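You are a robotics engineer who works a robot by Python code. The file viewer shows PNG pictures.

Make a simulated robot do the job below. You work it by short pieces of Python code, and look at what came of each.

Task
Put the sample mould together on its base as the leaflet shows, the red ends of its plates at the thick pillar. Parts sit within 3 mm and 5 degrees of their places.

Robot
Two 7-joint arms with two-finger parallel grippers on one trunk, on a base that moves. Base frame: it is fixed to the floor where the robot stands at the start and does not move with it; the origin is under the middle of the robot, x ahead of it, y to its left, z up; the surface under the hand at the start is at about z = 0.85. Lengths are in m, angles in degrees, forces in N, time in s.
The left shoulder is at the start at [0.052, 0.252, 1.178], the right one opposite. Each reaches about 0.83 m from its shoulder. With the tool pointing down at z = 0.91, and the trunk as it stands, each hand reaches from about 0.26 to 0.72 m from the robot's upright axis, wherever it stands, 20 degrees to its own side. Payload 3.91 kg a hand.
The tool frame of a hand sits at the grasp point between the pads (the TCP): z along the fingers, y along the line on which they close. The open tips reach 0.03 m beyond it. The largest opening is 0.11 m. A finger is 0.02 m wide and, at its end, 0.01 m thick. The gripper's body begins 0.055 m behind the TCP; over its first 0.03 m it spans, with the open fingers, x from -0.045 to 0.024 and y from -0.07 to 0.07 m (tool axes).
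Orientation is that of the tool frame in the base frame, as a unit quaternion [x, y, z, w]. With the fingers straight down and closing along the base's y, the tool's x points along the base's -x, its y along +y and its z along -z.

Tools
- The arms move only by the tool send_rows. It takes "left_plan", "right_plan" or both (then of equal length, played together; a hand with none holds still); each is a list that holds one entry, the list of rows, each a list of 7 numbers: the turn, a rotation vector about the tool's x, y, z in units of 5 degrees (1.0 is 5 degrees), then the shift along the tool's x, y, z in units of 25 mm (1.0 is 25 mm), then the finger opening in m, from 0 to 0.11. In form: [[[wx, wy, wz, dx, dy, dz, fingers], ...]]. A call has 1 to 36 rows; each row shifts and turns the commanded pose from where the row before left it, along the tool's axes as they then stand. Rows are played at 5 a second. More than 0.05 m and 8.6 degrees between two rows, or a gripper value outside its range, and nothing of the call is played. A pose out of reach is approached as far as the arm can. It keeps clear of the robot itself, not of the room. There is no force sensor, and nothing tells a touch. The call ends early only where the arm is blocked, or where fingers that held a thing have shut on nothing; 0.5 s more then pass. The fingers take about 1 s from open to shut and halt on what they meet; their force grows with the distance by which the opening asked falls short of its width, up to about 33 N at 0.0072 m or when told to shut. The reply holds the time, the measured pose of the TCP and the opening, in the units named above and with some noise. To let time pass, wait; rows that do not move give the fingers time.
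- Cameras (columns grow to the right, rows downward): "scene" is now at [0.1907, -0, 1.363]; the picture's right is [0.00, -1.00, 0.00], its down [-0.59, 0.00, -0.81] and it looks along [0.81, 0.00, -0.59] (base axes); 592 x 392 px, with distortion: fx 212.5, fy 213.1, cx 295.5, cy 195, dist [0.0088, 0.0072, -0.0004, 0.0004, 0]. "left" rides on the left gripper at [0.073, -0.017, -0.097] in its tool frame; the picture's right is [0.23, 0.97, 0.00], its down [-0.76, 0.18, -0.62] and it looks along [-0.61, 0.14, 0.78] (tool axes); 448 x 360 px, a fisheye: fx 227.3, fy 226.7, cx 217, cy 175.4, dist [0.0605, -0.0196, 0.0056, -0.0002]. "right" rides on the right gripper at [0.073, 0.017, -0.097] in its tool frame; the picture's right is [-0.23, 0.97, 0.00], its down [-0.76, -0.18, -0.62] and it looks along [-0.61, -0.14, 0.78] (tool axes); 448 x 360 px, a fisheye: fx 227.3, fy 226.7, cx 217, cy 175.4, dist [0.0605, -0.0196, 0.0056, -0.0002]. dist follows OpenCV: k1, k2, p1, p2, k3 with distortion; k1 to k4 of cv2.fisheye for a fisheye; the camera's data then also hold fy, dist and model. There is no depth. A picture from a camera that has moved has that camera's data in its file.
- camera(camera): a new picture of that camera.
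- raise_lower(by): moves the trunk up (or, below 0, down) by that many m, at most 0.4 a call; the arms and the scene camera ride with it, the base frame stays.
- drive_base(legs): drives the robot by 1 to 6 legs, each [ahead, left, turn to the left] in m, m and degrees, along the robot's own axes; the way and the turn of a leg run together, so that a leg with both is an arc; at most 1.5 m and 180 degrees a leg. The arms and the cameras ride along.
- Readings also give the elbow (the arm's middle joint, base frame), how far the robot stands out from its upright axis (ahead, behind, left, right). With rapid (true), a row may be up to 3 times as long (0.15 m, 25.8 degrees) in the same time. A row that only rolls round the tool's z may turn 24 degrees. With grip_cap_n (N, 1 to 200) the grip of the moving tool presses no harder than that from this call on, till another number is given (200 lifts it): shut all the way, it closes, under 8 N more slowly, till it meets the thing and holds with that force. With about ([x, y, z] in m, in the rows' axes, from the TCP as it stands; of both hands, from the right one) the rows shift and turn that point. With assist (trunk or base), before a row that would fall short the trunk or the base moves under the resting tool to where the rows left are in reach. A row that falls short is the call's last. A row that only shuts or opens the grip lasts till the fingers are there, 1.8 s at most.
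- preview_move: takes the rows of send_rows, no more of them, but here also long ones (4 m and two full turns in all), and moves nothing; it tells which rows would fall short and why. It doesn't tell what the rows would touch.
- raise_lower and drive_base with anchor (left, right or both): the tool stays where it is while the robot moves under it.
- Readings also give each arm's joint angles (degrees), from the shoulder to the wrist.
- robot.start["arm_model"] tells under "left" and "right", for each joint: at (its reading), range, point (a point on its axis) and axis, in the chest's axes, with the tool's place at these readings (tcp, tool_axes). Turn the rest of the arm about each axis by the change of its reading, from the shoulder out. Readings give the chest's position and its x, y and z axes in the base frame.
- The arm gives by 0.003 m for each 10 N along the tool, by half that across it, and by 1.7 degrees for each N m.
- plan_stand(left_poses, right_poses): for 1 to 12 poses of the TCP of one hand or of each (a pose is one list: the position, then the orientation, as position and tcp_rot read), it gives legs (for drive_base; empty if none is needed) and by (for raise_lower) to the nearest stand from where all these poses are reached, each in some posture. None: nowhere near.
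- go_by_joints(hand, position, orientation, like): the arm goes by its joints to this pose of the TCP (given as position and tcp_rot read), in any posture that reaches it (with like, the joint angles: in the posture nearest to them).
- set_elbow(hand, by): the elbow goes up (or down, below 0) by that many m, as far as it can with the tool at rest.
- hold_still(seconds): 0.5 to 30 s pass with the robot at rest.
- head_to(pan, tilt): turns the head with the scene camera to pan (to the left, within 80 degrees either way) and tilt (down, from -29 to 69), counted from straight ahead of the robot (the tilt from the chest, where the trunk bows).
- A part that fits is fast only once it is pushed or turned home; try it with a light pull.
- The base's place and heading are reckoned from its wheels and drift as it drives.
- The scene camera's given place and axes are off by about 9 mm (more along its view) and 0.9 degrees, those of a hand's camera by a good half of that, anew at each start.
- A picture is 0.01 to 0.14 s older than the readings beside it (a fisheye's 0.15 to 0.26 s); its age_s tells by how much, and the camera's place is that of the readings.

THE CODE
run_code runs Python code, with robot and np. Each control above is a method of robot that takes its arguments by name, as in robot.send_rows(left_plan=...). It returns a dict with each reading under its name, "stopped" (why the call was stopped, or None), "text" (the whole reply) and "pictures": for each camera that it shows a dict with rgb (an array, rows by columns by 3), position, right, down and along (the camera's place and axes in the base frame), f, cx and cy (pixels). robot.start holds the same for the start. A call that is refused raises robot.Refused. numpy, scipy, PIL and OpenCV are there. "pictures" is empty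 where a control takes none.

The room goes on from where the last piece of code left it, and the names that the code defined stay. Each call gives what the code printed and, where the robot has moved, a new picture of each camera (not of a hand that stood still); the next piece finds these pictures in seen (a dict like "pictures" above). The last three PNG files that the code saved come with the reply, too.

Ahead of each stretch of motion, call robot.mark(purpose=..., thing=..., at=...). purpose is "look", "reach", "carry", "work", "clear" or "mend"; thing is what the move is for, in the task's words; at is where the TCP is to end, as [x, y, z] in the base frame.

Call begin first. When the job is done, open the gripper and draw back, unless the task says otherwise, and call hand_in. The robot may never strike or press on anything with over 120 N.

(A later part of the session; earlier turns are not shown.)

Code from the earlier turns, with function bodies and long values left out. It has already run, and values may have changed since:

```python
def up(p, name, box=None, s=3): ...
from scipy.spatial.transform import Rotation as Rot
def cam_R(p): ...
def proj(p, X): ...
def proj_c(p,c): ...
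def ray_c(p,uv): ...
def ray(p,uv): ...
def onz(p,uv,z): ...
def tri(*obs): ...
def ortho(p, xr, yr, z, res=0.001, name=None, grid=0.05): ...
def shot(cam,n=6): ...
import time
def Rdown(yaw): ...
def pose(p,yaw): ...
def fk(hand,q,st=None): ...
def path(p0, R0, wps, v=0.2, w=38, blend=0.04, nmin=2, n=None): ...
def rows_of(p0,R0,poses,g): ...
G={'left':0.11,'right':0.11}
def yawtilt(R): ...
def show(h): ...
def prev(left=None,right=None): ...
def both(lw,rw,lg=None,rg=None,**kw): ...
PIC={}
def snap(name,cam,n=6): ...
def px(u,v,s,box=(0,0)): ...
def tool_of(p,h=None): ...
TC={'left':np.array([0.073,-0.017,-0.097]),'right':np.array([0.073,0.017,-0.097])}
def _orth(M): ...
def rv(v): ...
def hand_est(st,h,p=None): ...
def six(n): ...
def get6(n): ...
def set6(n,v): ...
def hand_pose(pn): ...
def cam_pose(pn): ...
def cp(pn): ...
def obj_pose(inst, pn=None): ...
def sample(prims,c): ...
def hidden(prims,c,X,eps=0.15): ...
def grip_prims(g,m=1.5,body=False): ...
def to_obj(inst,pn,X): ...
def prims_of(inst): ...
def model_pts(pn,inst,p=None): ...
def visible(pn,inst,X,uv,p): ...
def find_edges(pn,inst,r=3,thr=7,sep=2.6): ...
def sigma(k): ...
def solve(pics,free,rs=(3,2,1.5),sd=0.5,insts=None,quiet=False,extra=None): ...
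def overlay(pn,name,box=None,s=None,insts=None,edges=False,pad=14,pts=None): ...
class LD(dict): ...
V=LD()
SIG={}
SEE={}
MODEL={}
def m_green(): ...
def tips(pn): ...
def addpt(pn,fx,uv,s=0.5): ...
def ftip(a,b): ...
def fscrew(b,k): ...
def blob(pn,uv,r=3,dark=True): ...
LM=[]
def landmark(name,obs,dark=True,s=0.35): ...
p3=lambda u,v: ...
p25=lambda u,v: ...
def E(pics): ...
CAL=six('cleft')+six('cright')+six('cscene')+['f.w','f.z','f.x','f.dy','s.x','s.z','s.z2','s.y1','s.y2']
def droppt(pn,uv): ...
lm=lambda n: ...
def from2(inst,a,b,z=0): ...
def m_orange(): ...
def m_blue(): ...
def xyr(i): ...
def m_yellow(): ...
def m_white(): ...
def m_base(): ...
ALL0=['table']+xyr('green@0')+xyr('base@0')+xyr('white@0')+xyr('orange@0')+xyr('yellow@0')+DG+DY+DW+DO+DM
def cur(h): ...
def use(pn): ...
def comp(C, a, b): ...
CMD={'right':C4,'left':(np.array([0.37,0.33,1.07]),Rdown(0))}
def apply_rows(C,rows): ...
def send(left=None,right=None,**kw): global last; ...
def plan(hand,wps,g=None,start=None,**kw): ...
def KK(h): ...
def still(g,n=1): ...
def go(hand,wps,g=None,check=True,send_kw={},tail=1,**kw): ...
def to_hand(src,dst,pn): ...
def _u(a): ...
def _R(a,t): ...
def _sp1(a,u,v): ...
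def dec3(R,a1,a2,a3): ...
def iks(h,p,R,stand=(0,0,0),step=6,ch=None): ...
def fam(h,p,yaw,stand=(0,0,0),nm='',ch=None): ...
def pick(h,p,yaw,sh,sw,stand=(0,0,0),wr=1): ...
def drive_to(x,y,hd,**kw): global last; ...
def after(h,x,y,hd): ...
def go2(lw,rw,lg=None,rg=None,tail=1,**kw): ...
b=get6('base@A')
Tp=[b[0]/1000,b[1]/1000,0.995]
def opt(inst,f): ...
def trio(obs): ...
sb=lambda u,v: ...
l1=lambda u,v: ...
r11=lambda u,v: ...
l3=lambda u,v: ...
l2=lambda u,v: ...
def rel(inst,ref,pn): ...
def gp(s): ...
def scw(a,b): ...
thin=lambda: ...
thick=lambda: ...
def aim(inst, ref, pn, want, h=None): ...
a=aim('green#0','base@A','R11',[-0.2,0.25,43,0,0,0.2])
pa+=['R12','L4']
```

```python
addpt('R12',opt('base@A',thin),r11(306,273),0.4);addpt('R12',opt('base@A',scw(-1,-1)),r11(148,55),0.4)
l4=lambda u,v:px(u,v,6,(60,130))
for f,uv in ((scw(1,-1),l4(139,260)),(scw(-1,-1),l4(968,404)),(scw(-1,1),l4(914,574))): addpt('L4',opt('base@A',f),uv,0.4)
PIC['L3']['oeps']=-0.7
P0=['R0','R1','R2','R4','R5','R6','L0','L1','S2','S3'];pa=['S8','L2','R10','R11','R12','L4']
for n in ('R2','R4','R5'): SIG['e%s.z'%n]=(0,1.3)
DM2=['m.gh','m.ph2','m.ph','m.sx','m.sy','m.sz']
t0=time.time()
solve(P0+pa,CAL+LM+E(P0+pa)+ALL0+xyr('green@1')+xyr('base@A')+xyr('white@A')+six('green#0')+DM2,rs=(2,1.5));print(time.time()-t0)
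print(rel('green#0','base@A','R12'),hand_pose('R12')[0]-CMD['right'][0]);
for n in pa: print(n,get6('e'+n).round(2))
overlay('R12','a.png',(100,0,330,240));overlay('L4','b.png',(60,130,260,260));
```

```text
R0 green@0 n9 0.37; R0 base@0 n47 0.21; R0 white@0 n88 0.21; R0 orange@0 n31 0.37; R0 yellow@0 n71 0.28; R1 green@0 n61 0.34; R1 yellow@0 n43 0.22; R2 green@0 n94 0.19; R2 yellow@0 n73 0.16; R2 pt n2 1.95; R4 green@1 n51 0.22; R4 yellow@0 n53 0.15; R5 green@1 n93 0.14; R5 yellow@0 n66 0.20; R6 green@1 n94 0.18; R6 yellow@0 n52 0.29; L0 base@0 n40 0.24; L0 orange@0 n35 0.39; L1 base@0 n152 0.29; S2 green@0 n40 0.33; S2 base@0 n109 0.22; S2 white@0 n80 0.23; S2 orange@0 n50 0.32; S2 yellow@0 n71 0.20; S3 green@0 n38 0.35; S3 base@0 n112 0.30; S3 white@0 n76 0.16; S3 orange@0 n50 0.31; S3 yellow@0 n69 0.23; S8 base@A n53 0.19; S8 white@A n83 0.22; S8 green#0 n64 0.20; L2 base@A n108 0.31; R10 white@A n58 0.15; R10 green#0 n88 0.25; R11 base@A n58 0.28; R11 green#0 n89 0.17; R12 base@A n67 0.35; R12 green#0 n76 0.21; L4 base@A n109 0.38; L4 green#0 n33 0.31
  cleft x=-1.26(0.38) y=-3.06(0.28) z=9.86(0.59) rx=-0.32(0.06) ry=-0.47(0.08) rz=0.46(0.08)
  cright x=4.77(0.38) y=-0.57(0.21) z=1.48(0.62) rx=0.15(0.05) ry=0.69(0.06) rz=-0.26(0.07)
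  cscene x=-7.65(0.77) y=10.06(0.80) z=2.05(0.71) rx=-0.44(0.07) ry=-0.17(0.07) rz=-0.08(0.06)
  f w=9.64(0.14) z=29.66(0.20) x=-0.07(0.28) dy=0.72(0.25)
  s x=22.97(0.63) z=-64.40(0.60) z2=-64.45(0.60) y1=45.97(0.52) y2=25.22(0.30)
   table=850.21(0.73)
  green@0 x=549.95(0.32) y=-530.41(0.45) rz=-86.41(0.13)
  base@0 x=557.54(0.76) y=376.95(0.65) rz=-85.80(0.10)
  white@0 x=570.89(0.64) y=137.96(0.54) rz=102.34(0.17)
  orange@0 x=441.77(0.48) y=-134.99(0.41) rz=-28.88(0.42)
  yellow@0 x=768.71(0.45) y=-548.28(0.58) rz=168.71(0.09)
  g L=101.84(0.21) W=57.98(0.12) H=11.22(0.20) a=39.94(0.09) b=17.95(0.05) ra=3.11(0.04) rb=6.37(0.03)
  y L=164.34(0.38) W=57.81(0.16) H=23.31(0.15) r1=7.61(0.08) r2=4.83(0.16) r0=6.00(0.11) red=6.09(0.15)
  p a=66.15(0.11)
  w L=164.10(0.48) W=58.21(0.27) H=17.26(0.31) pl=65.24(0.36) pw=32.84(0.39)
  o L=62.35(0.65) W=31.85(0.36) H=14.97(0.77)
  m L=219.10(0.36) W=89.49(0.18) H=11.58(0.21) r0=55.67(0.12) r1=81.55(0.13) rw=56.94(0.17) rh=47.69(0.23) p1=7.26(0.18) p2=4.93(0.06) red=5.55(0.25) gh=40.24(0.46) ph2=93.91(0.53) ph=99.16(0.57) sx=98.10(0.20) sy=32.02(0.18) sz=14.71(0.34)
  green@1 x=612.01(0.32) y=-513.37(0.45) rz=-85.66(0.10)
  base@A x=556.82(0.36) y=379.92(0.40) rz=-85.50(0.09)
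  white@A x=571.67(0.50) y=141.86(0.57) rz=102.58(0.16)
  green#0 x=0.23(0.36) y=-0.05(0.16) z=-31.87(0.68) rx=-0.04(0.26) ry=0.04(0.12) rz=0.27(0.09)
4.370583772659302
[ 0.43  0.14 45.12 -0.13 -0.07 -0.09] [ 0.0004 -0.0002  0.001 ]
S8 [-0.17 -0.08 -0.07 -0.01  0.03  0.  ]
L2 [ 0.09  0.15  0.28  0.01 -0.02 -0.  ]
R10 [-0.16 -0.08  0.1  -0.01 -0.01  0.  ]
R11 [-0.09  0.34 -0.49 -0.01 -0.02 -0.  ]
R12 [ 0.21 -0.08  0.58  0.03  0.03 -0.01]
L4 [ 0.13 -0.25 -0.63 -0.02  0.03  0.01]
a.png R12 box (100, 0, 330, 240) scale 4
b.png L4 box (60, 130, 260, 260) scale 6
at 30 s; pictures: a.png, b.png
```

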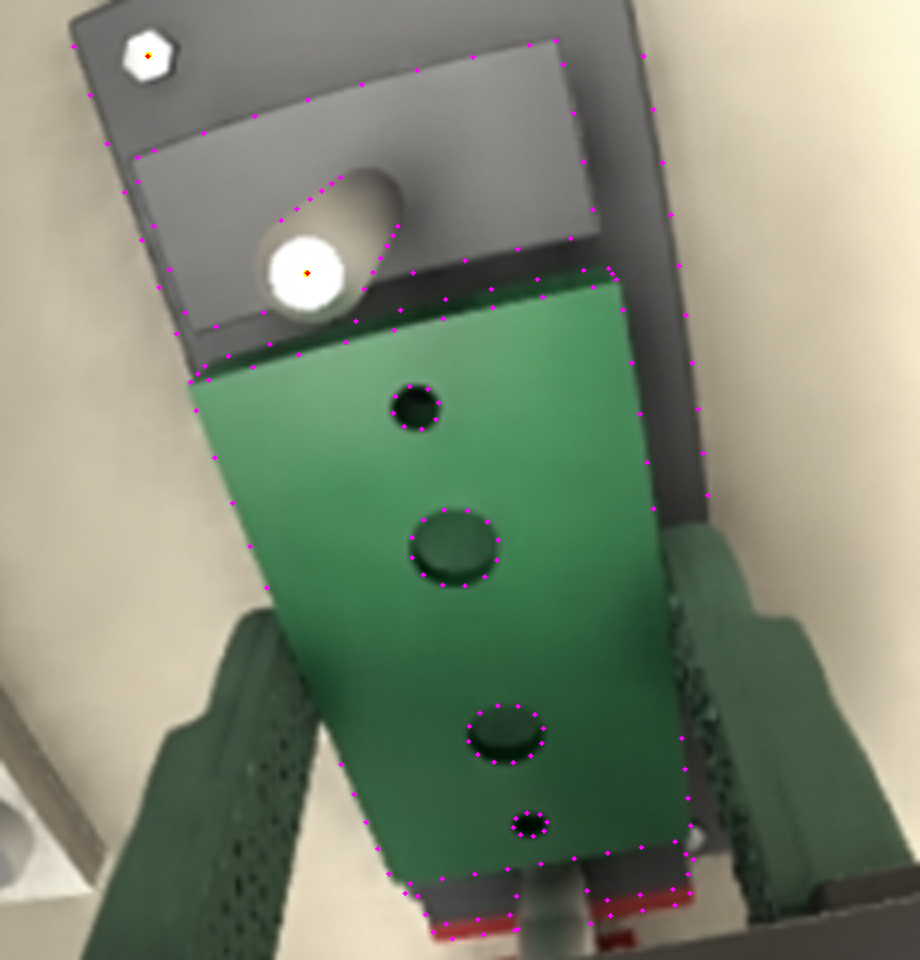

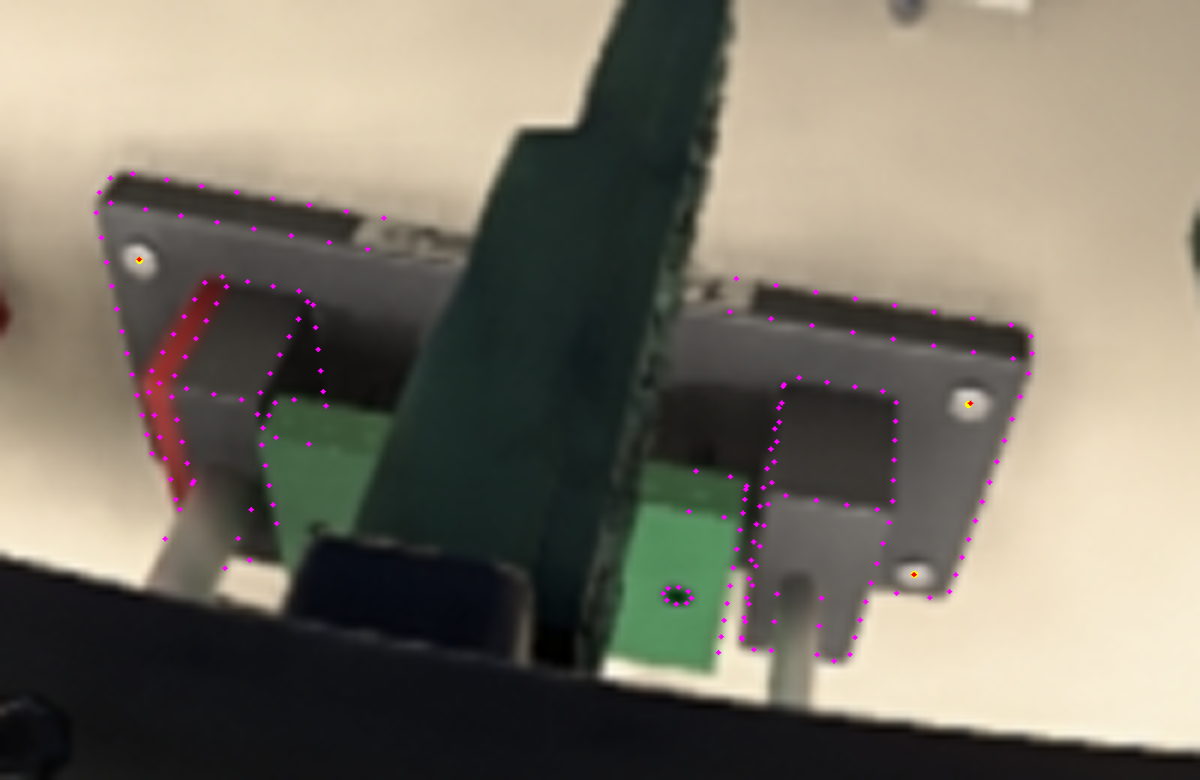

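```python
a0=aim('green#0','base@A','R12',[0,0.1,42,0,0,0.05]);a=aim('green#0','base@A','R12',[0,0.1,33,0,0,0.05])
robot.mark(purpose="carry",thing="green plate",at=list(map(float,a[0])))
go('right',[a0,a],v=0.02)
snap('R13','right');SEE['R13']=['base@A','green#1'];set6('green#1',get6('green#0'))
solve(['R13'],E(['R13'])+six('green#1'),rs=(3,2,1.5))
print(rel('green#1','base@A','R13'))
overlay('R13','a.png',(100,0,330,240));
```

```text
7 rows: every row is in reach
t 31.8 stopped None ["right joints allow a turn about the tool's z of: [190.0, -160.0]"] chest [0.1441, 0.3143, 1.1881] base [0.1104, 0.3114, 4.6]
right [0.5574 0.3807 0.9139] (np.float64(-85.9), array([-0.07, -0.12])) grip 0.0579 q [100.5, 7.6, -88.8, 89.6, -101.6, 89.7, -7.6] elbow [0.5097, 0.0763, 1.1102]
   est [0.5574 0.3807 0.9139] (np.float64(-85.9), array([-0.07, -0.12])) est-cmd mm [ 0.8  0.3 -0.2] cmd (np.float64(-85.7), array([0.16, 0.22]))
R13 base@A n56 0.35; R13 green#1 n74 0.26
  eR13 x=-0.13(0.09) y=0.29(0.07) z=0.17(0.17) rx=-0.01(0.06) ry=0.00(0.06) rz=0.02(0.06)
  green#1 x=0.10(0.15) y=0.00(0.10) z=-31.55(0.22) rx=-0.09(0.48) ry=-0.04(0.20) rz=0.37(0.12)
[-0.7   0.46 32.28 -0.21 -0.21 -0.01]
a.png R13 box (100, 0, 330, 240) scale 4
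at 32 s; pictures: scene, right, a.png
```

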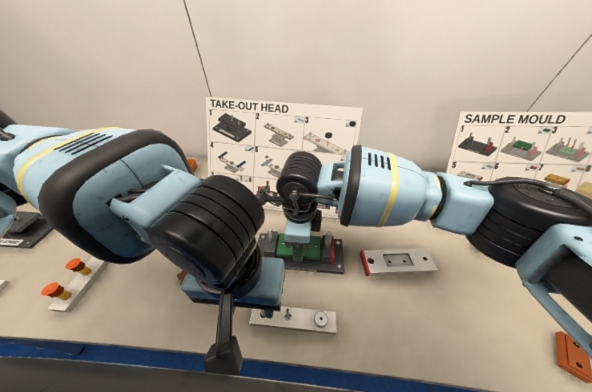

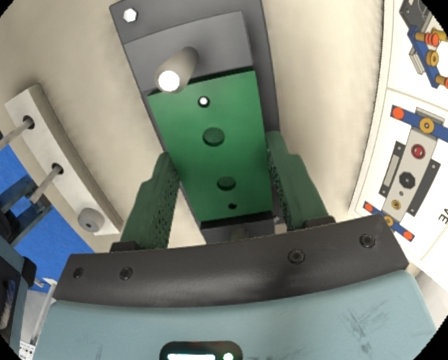

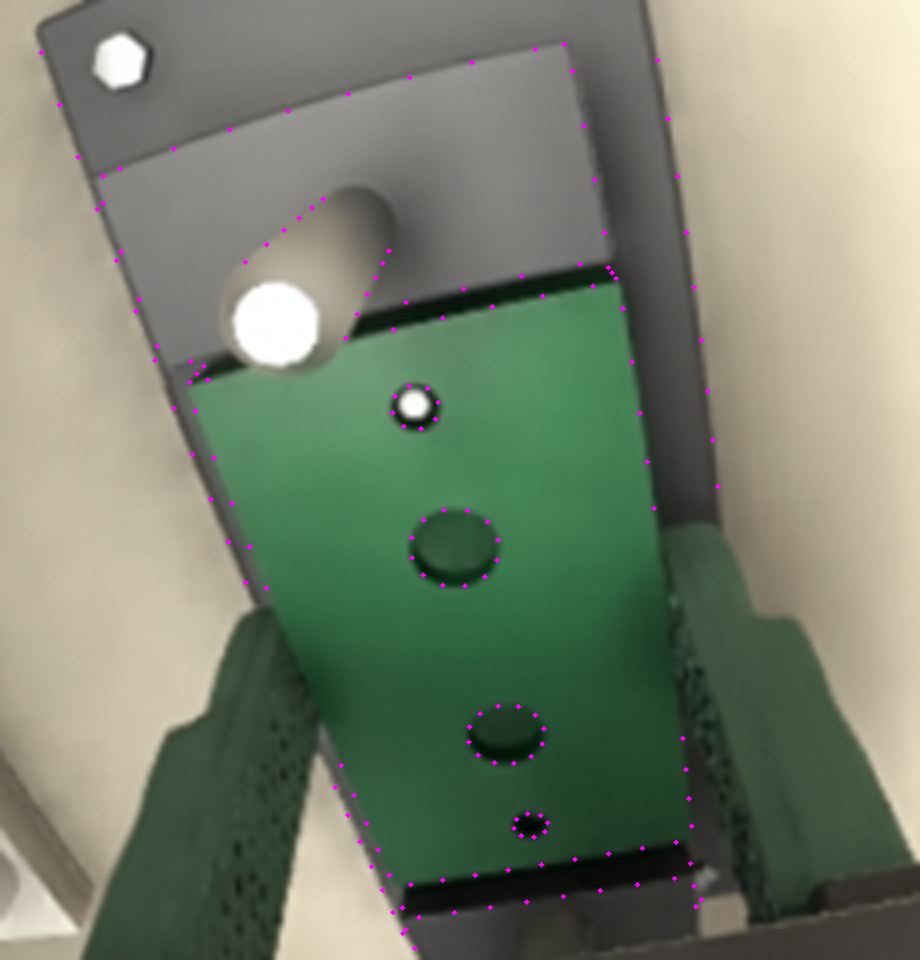

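```python
def down(h,d,dx=0,dy=0,ref=None):
    # shift of the aim in mm, along the mould's axes
    R=obj_pose(ref)[1] if ref else np.eye(3)
    return (CMD[h][0]+R@np.array([dx,dy,-d])/1000,CMD[h][1])
a=down('right',32.28-11.3,0.4,-0.2,'base@A')
robot.mark(purpose="carry",thing="green plate",at=list(map(float,a[0])))
go('right',[a],v=0.03)
snap('R14','right');SEE['R14']=['base@A','green#1']
solve(['R14'],E(['R14'])+six('green#1'),rs=(3,2,1.5))
print(rel('green#1','base@A','R14'))
overlay('R14','a.png',(80,0,330,240));
```

```text
7 rows: every row is in reach
t 33.3 stopped None ["right joints allow a turn about the tool's z of: [190.0, -160.0]"] chest [0.1436, 0.3142, 1.1882] base [0.1104, 0.3114, 4.6]
right [0.5559 0.381  0.8971] (np.float64(-85.74), array([0.15, 0.26])) grip 0.0579 q [99.0, 7.7, -89.9, 89.3, -103.3, 87.9, -7.8] elbow [0.5067, 0.0748, 1.1036]
   est [0.5559 0.381  0.8971] (np.float64(-85.74), array([0.15, 0.26])) est-cmd mm [-0.5  1.   3.9] cmd (np.float64(-85.7), array([0.16, 0.22]))
R14 base@A n52 0.28; R14 green#1 n48 0.21
  eR14 x=0.52(0.07) y=-0.51(0.06) z=-1.41(0.18) rx=-0.02(0.06) ry=-0.02(0.06) rz=-0.01(0.05)
  green#1 x=0.06(0.23) y=-0.08(0.12) z=-31.39(0.31) rx=-0.65(0.55) ry=-0.34(0.25) rz=0.28(0.15)
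[-0.52 -0.25 14.29 -0.46 -0.15  0.  ]
a.png R14 box (80, 0, 330, 240) scale 4
at 33 s; pictures: scene, right, a.png
```

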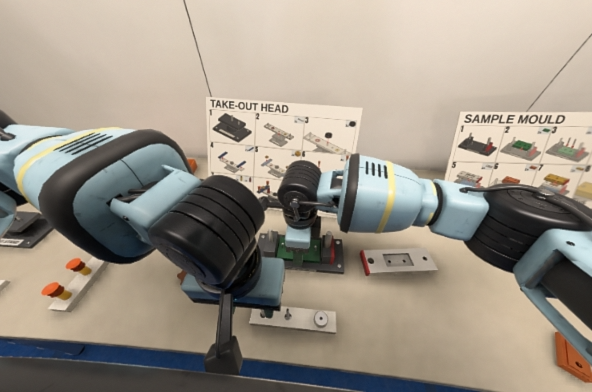

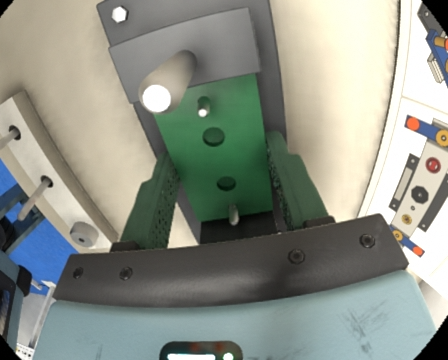

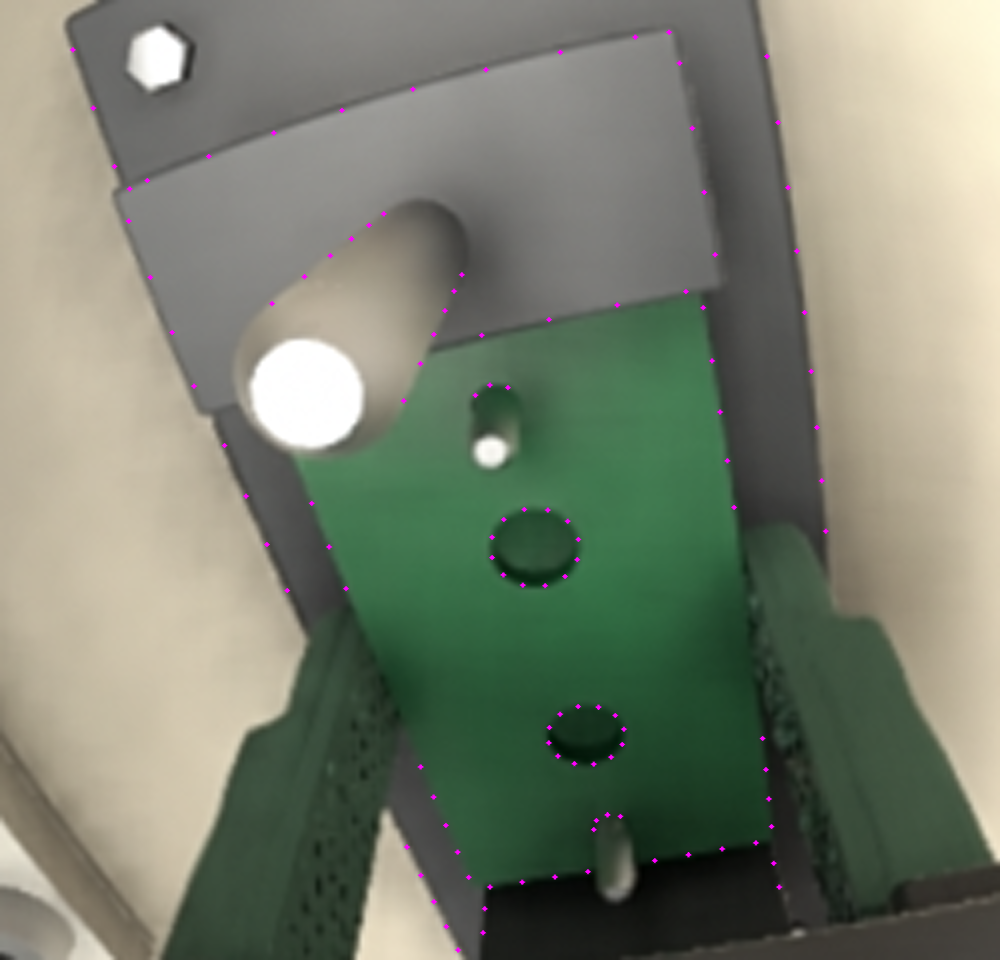

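```python
snap('L5','left',10);PIC['L5']['link']='R14';SEE['L5']=['base@A','green#1'];set6('eL5',get6('eL4'))
solve(['L5'],E(['L5']),insts=['base@A'])
overlay('L5','a.png',(60,140,250,260));up(PIC['L5'],'b.png',(60,140,250,260),6)
snap('S10','scene');up(PIC['S10'],'c.png',(240,150,360,285),8)
for n in ('R12','R13','R14'):
    p=PIC[n];t,R=hand_pose(n);print(n,t,'fk',((fk('right',p['st']['right_joint angles'],p['st'])[0]-t)*1000).round(1),'read',((tool_of(p)[0]-t)*1000).round(1),'cam',((p['position']-R@TC['right']-t)*1000).round(1))
```

```text
L5 base@A n97 0.38
  eL5 x=0.11(0.29) y=-0.14(0.27) z=-0.17(0.32) rx=-0.01(0.06) ry=0.01(0.06) rz=0.01(0.06)
a.png L5 box (60, 140, 250, 260) scale 6
R12 [0.5571 0.3798 0.9272] fk [-0.   0.2 -0.5] read [ 0.   0.1 -1. ] cam [-0.9 -0.  -0.2]
R13 [0.5573 0.3808 0.914 ] fk [0.3 0.1 0.5] read [-0.1 -0.4 -0.7] cam [ 0.2 -0.8 -0.5]
R14 [0.5565 0.3804 0.8959] fk [0.  0.7 1.9] read [-1.3  0.5  0.5] cam [-0.3  0.1  2. ]
at 33 s; pictures: a.png, b.png, c.png
```

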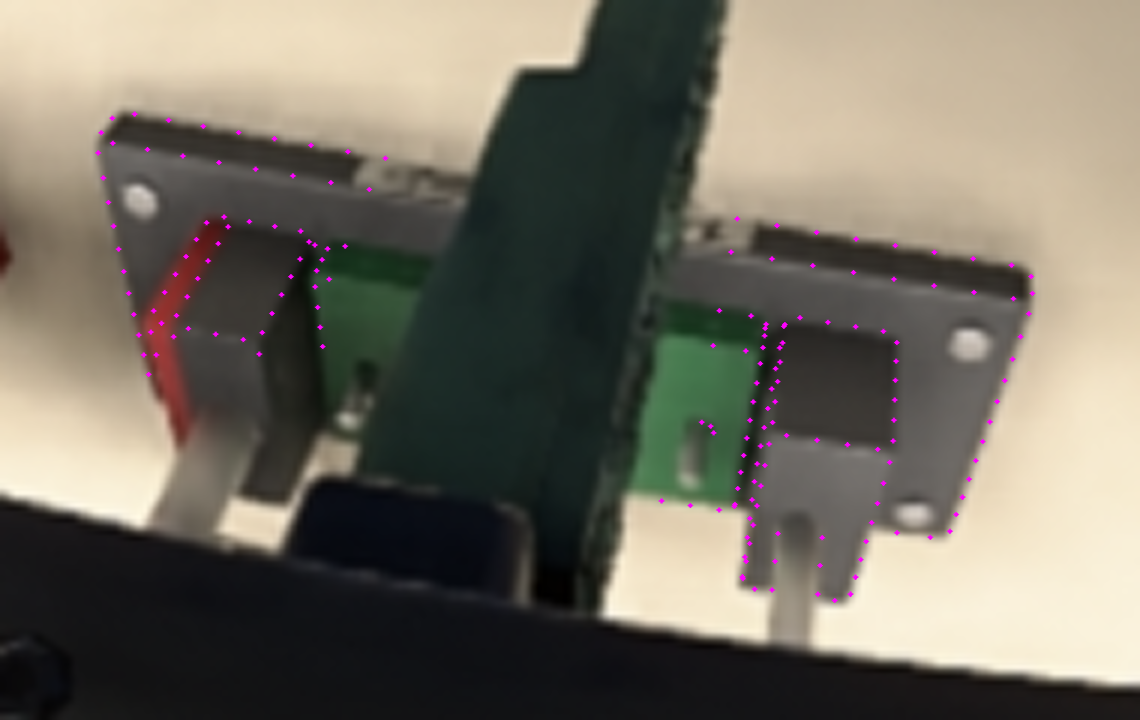

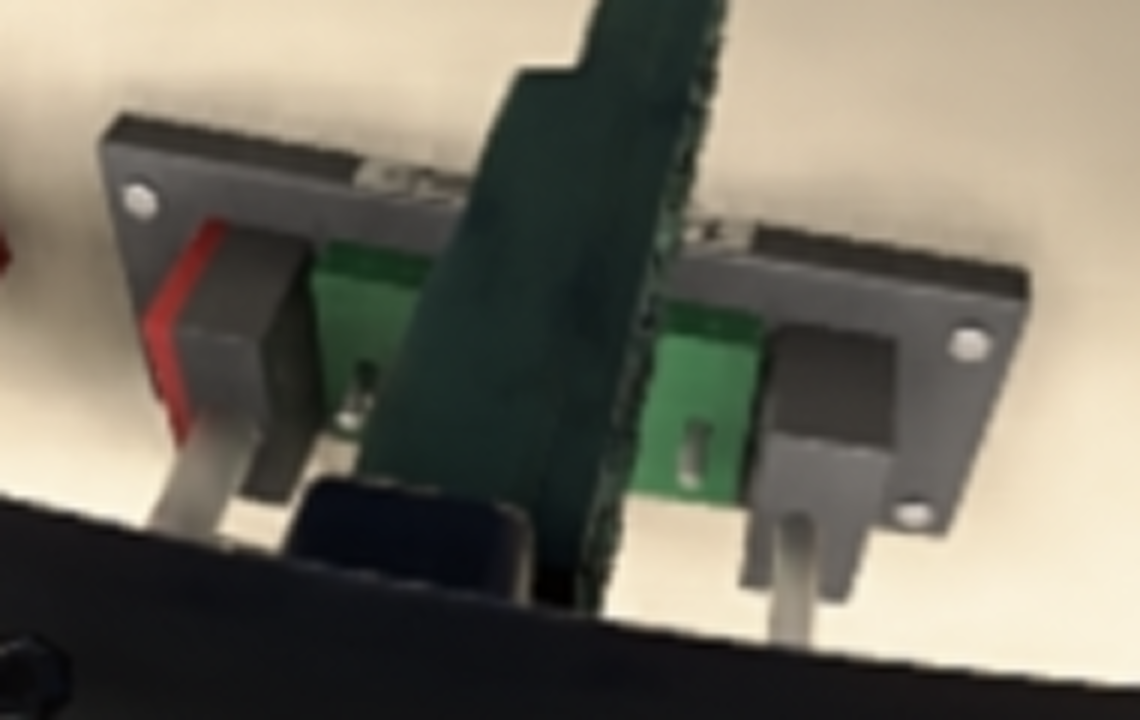

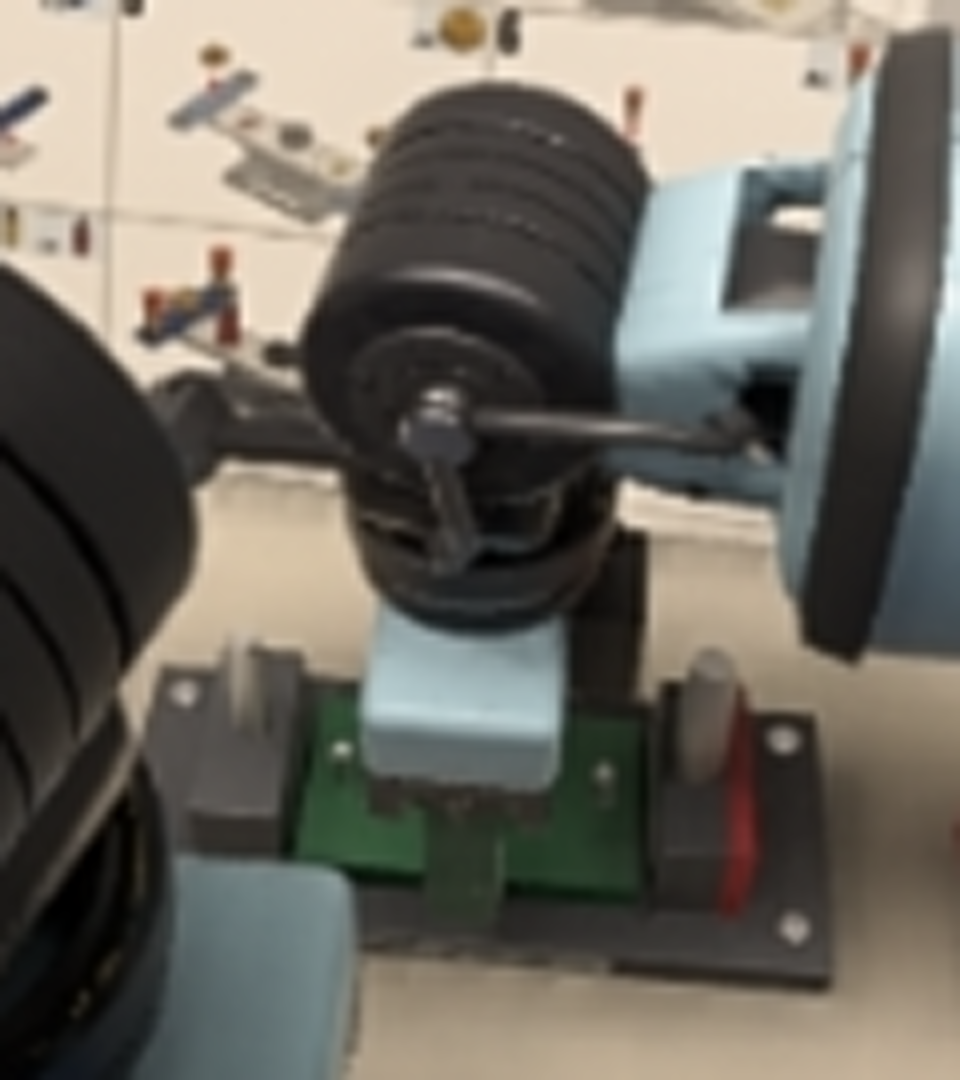

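```python
p0,R0_=CMD['right'];Tp=[0.575,0.11,1.04]
robot.mark(purpose="clear",thing="green plate",at=Tp)
G['right']=0.076
rows=still(0.076)+plan('right',[(p0+[0,0,0.135],R0_),(Tp,Rdown(-80))],v=0.16,blend=0.03)+still(0.076)
if prev(right=rows)=='every row is in reach': send(right=rows)
snap('L6','left',10);snap('S11','scene');snap('R15','right');set6('eL6',get6('eL5'))
def on_base(inst,ref,z,x=0,y=0,rz=0):
    b=get6(ref);d=rv([0,0,b[5]])@[x,y,0];set6(inst,[b[0]+d[0],b[1]+d[1],z,0,0,b[5]+rz])
on_base('green@A','base@A',12)
SEE['L6']=['base@A','green@A'];SEE['S11']=['base@A','green@A']
solve(['L6','S11'],E(['L6','S11'])+xyr('green@A')+['green@A.z'],rs=(2,1.5))
print(rel('green@A','base@A','L6'))
up(PIC['L6'],'a.png',(60,140,250,260),6);overlay('S11','b.png');
```

```text
18 rows: every row is in reach
t 37.5 stopped None ["right joints allow a turn about the tool's z of: [200.0, -140.0]"] chest [0.1444, 0.315, 1.1865] base [0.1104, 0.3114, 4.6]
right [0.5747 0.1104 1.0401] (np.float64(-79.96), array([-0.22, -0.21])) grip 0.0756 q [108.0, 51.1, -75.6, 114.2, -87.8, 101.4, -32.4] elbow [0.4343, -0.1558, 1.1695]
   est [0.5747 0.1104 1.0401] (np.float64(-79.96), array([-0.22, -0.21])) est-cmd mm [-0.3  0.4  0.1] cmd (np.float64(-80.0), array([-0., -0.]))
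L6 base@A n109 0.37; L6 green@A n31 0.27; S11 base@A n22 0.18; S11 green@A n26 0.12
  eL6 x=-0.11(0.28) y=-0.38(0.27) z=-0.39(0.31) rx=-0.02(0.06) ry=0.02(0.06) rz=0.01(0.06)
  eS11 x=-0.24(0.51) y=-0.01(0.46) z=-0.16(0.56) rx=-0.00(0.06) ry=0.04(0.05) rz=-0.00(0.06)
  green@A x=556.31(0.74) y=380.27(0.20) rz=-85.38(0.39) z=13.77(0.76)
[-0.39 -0.48 13.77  0.    0.    0.12]
b.png S11 box (288, 219, 357, 287) scale 14
at 38 s; pictures: scene, right, a.png, b.png
```

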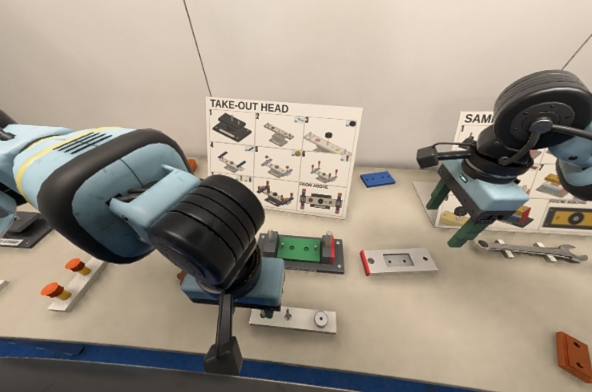

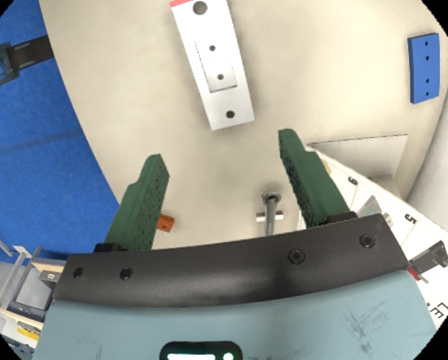

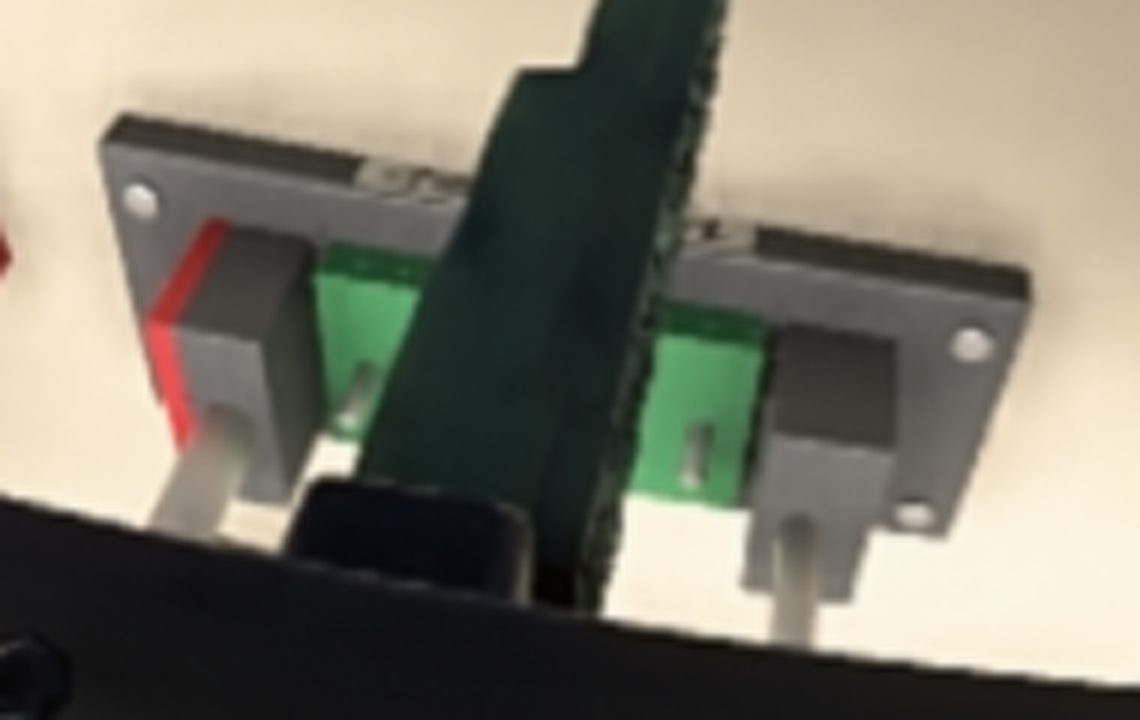

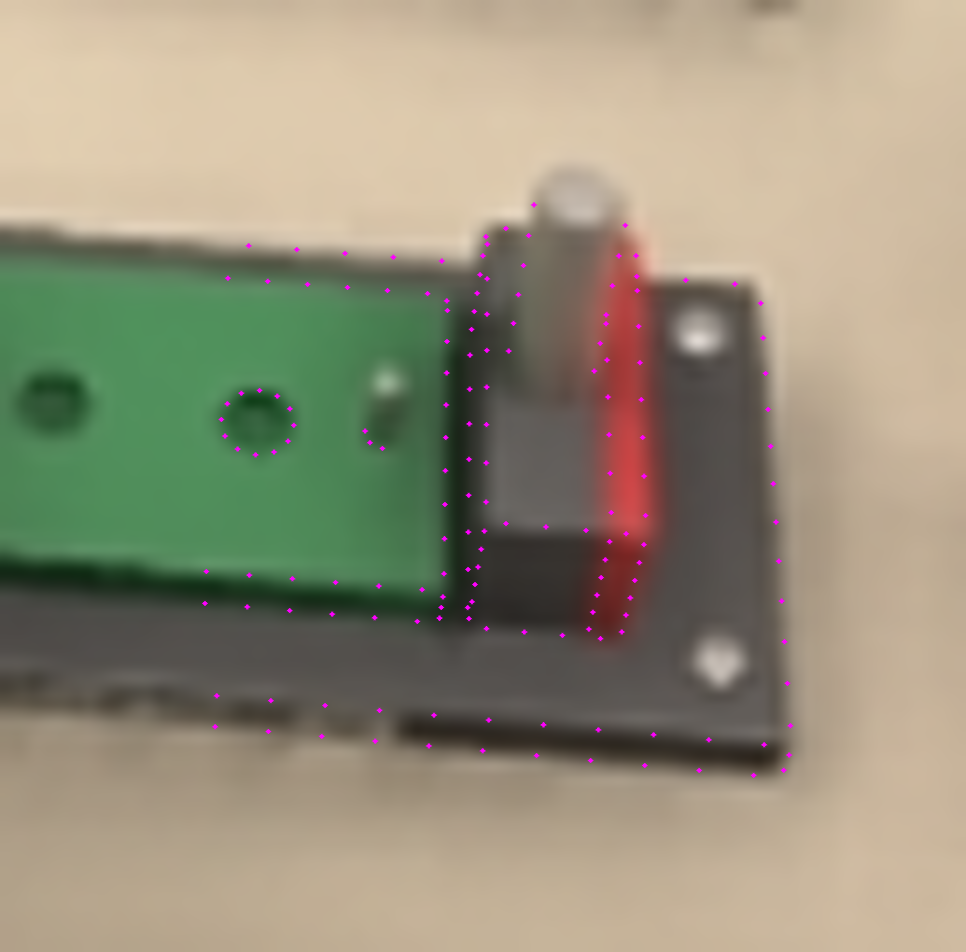

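```python
up(PIC['R14'],'a.png',(0,80,130,270),6);up(PIC['R11'],'b.png',(35,50,150,200),7);up(PIC['L6'],'c.png',(70,60,250,150),7)
```

```text
at 38 s; pictures: a.png, b.png, c.png
```

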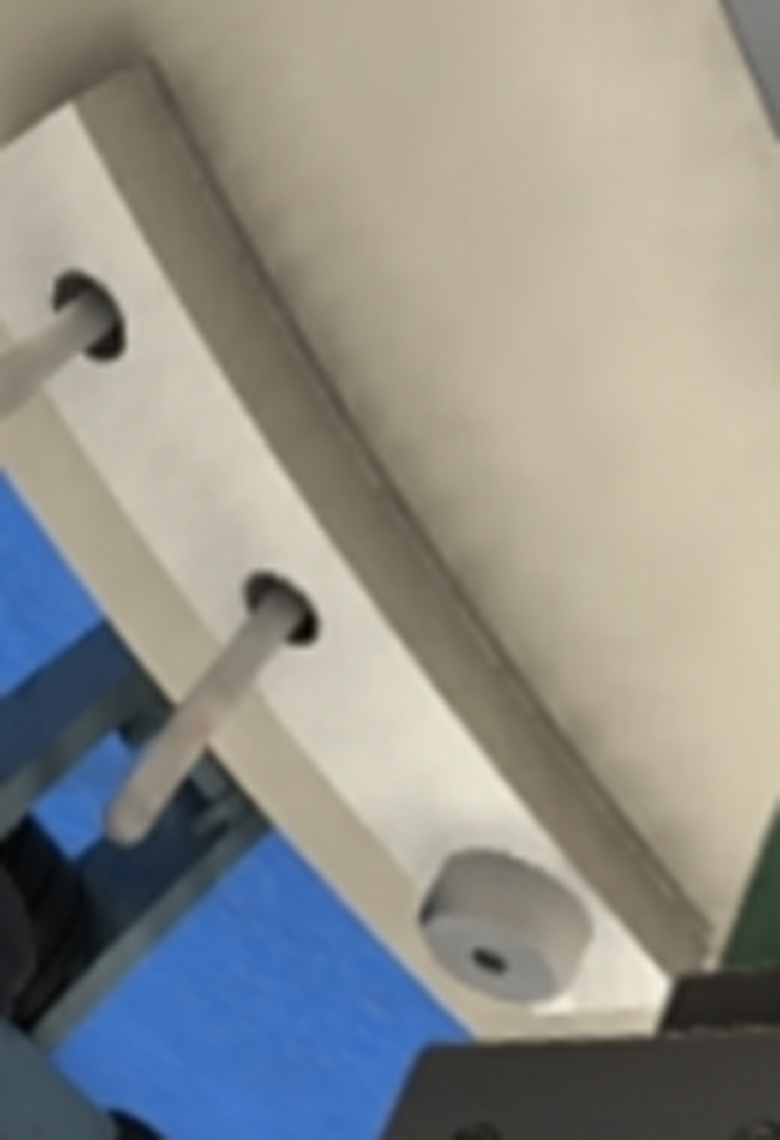

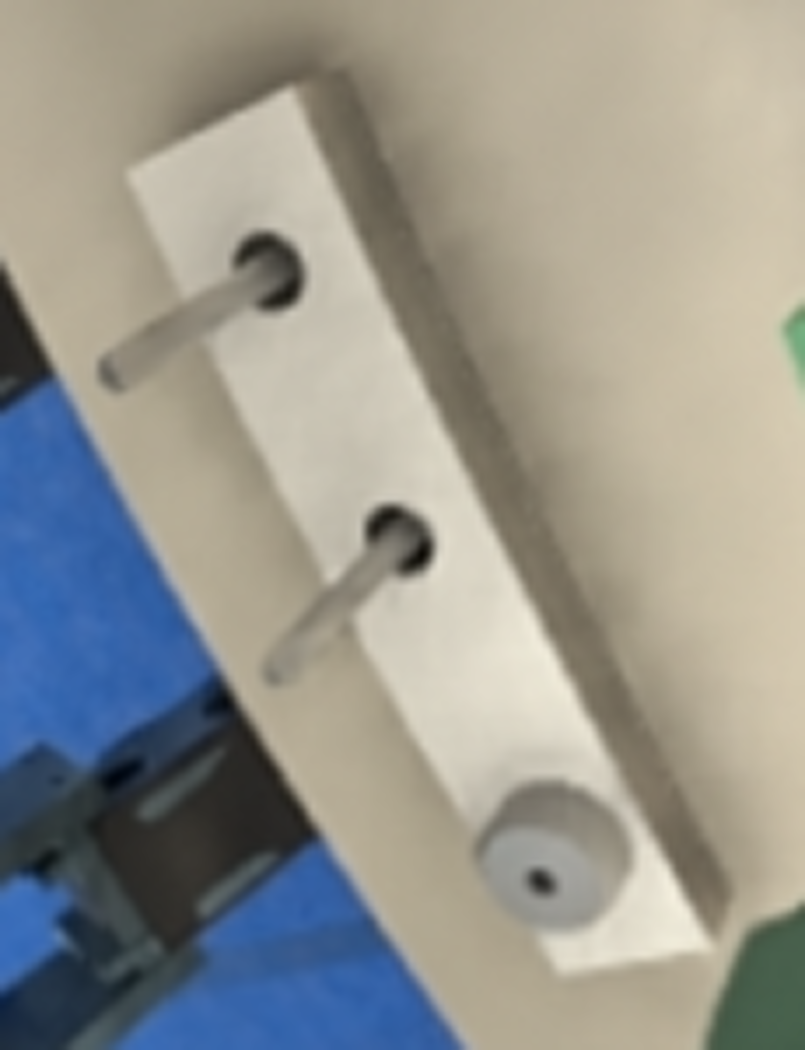

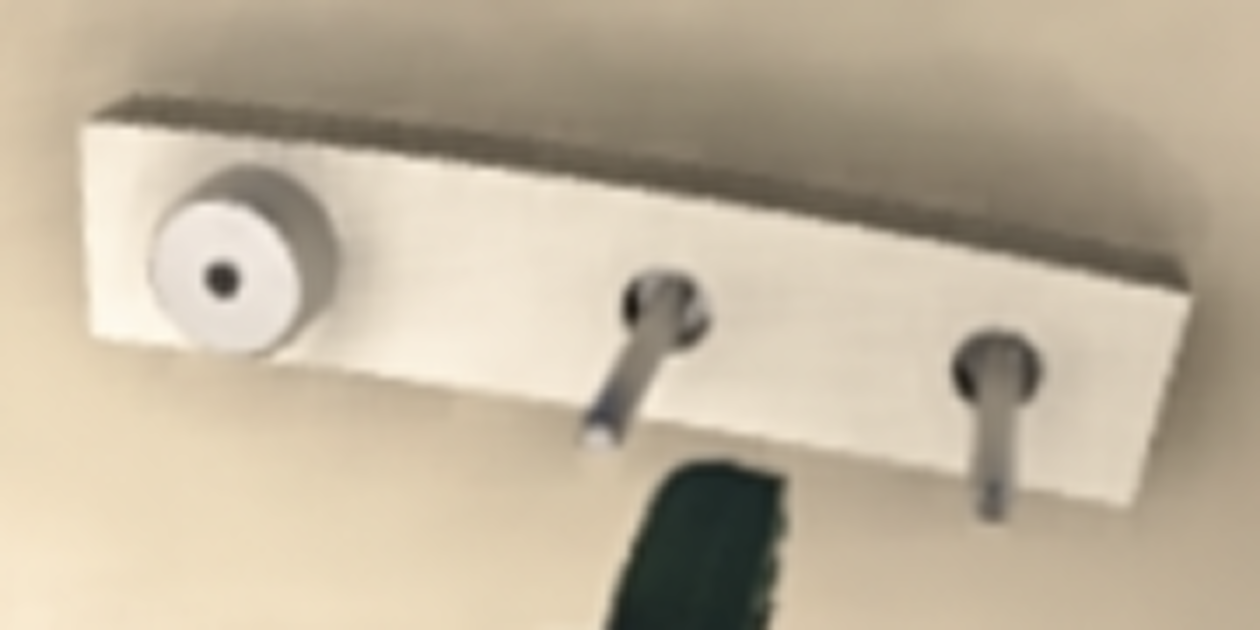

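```python
a_=lambda u,v:(cp('R14'),px(u,v,6,(0,80)));b_=lambda u,v:(cp('R11'),px(u,v,7,(35,50)));c_=lambda u,v:(cp('L6'),px(u,v,7,(70,60)))
for nm,o in (('hole1',[a_(89,315),b_(269,271),c_(996,371)]),('hole2',[a_(281,608),b_(399,540),c_(666,310)]),('tip1',[b_(112,376),c_(991,512)]),('tip2',[a_(121,836),b_(275,673),c_(599,436)]),('bush',[a_(490,962),b_(542,881),c_(222,279)]),('c1',[b_(128,172),c_(1193,293)]),('c2',[b_(293,86),c_(1131,507),a_(74,101)]),('c3',[b_(561,975),c_(81,123)]),('c4',[b_(714,948),c_(92,333)])):
    X,e=tri(*o);print(nm,(X*1000).round(1),(np.array(e)*1000).round(2));globals()['X_'+nm]=X*1000
V.update({'n.r':3.,'n.L':56.,'n.hr':5.8,'n.hh':3.,'k.L':176.,'k.W':40.,'k.H':17.,'k.r':6.5,'u.r':13.,'u.H':12.,'u.ri':2.5})
# pin: origin at its tip
def m_pin(): return [('cyl',0,0,V['n.r'],-38,-3,12)]
def m_rack():
    L,W,H=V['k.L']/2,V['k.W']/2,V['k.H'];return [('box',(-L,-W,0),(L,W,H),(20,6,3)),('circ',V['k.a'],0,H,V['k.r']),('circ',V['k.b'],0,H,V['k.r'])]
def m_bush(): return [('cyl',0,0,V['u.r'],0,V['u.H'],3),('circ',0,0,V['u.H'],V['u.r'],24),('circ',0,0,0,V['u.r'],24),('circ',0,0,V['u.H'],V['u.ri'],8)]
MODEL.update(pin=m_pin,rack=m_rack,bush=m_bush)
from2('rack@A',(X_c1+X_c2)/2,(X_c3+X_c4)/2);V['k.L']=float(np.linalg.norm((X_c1+X_c2-X_c3-X_c4)/2));V['k.W']=float(np.linalg.norm(X_c1-X_c2));V['k.H']=float(X_c2[2]-V['table'])
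V['k.a']=float(to_obj('rack@A',None,X_hole1/1000)[0]);V['k.b']=float(to_obj('rack@A',None,X_hole2/1000)[0])
set6('pin@A1',[*(X_tip1-[0,0,V['table']]),0,0,0]);set6('pin@A2',[*(X_tip2-[0,0,V['table']]),0,0,0]);set6('bush@A',[X_bush[0],X_bush[1],V['k.H'],0,0,0])
RK=['rack@A','pin@A1','pin@A2','bush@A']
for n in ('R11','R12','R13','R14','L6'): SEE[n]=SEE[n]+RK
def xyt(i): return [i+'.'+k for k in('x','y','rx','ry')]
solve(['R11','R12','R13','R14','L6'],xyr('rack@A')+['k.L','k.W','k.H','k.a','k.b','k.r','n.r','u.r','u.H','u.ri','bush@A.x','bush@A.y','bush@A.z']+xyt('pin@A1')+xyt('pin@A2'),insts=RK,rs=(2,1.5,1.5))
overlay('L6','a.png',(70,60,250,150),7);overlay('R11','b.png',(35,50,150,200),7);
```

```text
hole1 [402.7 428.2 866.1] [0.13 0.14 0.04]
hole2 [406.4 378.4 866.1] [0.17 0.19 0.06]
tip1 [403.1 428.2 910.2] [0.33 0.33]
tip2 [406.7 378.1 909.6] [0.69 0.27 0.42]
bush [411.7 313.4 878.1] [0.14 0.17 0.04]
c1 [382.4 451.7 865.6] [0.39 0.39]
c2 [418.7 454.5 866. ] [0.2  0.44 0.42]
c3 [396.4 282.4 866.2] [0.16 0.16]
c4 [431.8 284.7 865.8] [0.17 0.17]
rack@A [407.317  368.3056   0.       0.       0.     -85.4526] 170.1181672496048
R11 rack@A n85 0.29; R11 pin@A1 n23 0.38; R11 pin@A2 n21 0.51; R11 bush@A n24 0.43; R12 rack@A n84 0.49; R12 pin@A1 n24 0.47; R12 pin@A2 n24 0.34; R12 bush@A n29 0.55; R13 rack@A n84 0.25; R13 pin@A1 n17 0.12; R13 pin@A2 n24 0.21; R13 bush@A n22 0.20; R14 rack@A n75 0.23; R14 pin@A2 n24 0.24; R14 bush@A n25 0.22; L6 rack@A n92 0.25; L6 pin@A1 n20 0.64; L6 pin@A2 n23 0.38; L6 bush@A n25 0.40
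  rack@A x=407.53(0.05) y=368.36(0.11) rz=-85.50(0.06)
  k L=169.94(0.21) W=36.51(0.10) H=15.80(0.07) a=-59.94(0.15) b=-10.03(0.15) r=6.56(0.06)
  n r=2.97(0.04)
  u r=11.87(0.10) H=11.99(21.21) ri=2.65(0.12)
  bush@A x=411.75(0.13) y=313.55(0.16) z=15.75(21.21)
  pin@A1 x=407.23(4.24) y=429.04(0.81) rx=-2.94(1.77) ry=14.90(9.22)
  pin@A2 x=407.05(0.41) y=378.36(0.19) rx=0.11(0.50) ry=0.74(1.04)
a.png L6 box (70, 60, 250, 150) scale 7
b.png R11 box (35, 50, 150, 200) scale 7
at 38 s; pictures: a.png, b.png
```

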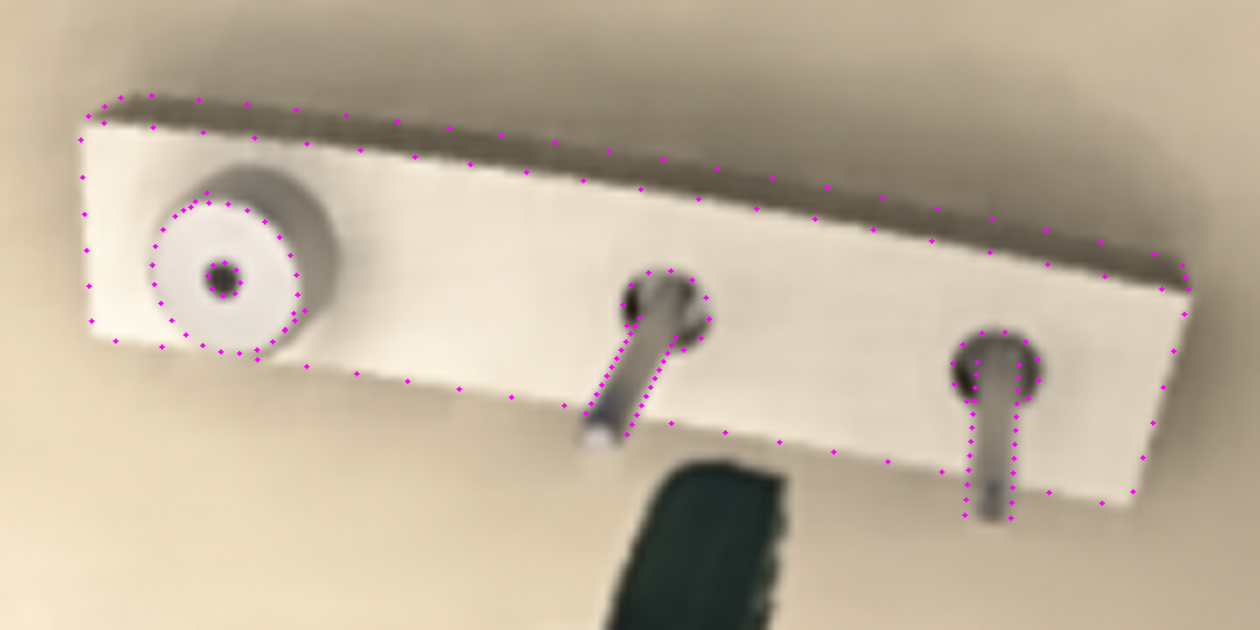

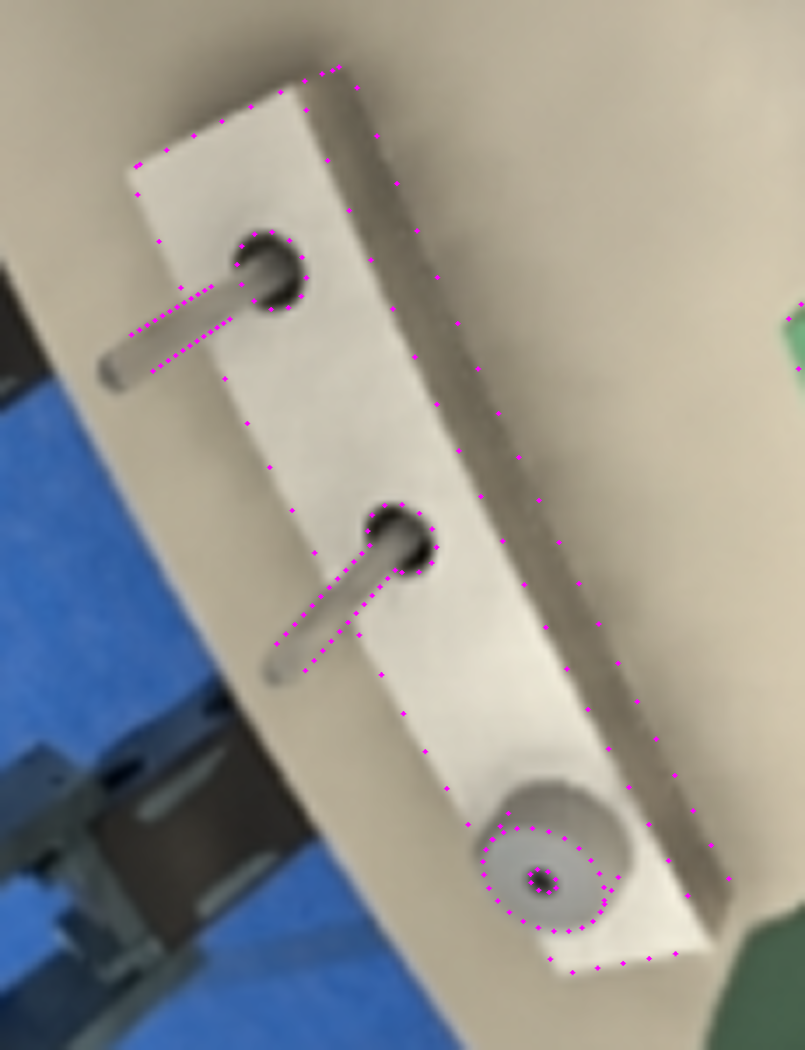

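```python
set6('pin@A1',[402.9,428.2,59.7,0,0,0]);set6('pin@A2',[406.6,378.3,59.7,0,0,0])
t,R=hand_pose('L6');print(t-CMD['left'][0]);CMD['left']=(CMD['left'][0]+0.7*(t-CMD['left'][0]),CMD['left'][1])
Tp=[0.4029,0.4282,0.922]
robot.mark(purpose="reach",thing="first ejector pin",at=Tp)
go('left',[([Tp[0],Tp[1],0.955],Rdown(4.5)),(Tp,Rdown(4.5))],g=0.028,v=0.08,blend=0.015)
snap('L7','left',10);SEE['L7']=['base@A','green@A']+RK
solve(['L7'],E(['L7']),rs=(3,2,1.5));print(hand_pose('L7')[0]-Tp)
overlay('L7','a.png',(20,60,340,260));up(PIC['L7'],'b.png',(30,170,250,260),6)
```

```text
[0.0005 0.0007 0.0005]
9 rows: every row is in reach
t 39.5 stopped None ["left joints allow a turn about the tool's z of: [280.0, -70.0]"] chest [0.1434, 0.3138, 1.1872] base [0.1104, 0.3114, 4.6]
left [0.4019 0.4281 0.9224] (np.float64(4.31), array([ 0.02, -0.1 ])) grip 0.0285 q [105.7, 30.7, -98.2, 134.9, 77.8, -85.8, 104.8] elbow [0.429, 0.7371, 1.1429]
   est [0.4019 0.4281 0.9224] (np.float64(4.31), array([ 0.02, -0.1 ])) est-cmd mm [-1.  -0.1  0.4] cmd (np.float64(4.5), array([0., 0.]))
L7 base@A n68 0.48; L7 green@A n19 0.39; L7 rack@A n86 0.26; L7 pin@A1 n20 0.34; L7 pin@A2 n23 0.40; L7 bush@A n26 0.34
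  eL7 x=0.49(0.08) y=-0.37(0.07) z=0.42(0.14) rx=0.02(0.05) ry=-0.04(0.05) rz=0.02(0.03)
[-0.0008 -0.0005  0.0008]
a.png L7 box (20, 60, 340, 260) scale 3
at 40 s; pictures: scene, left, a.png, b.png
```

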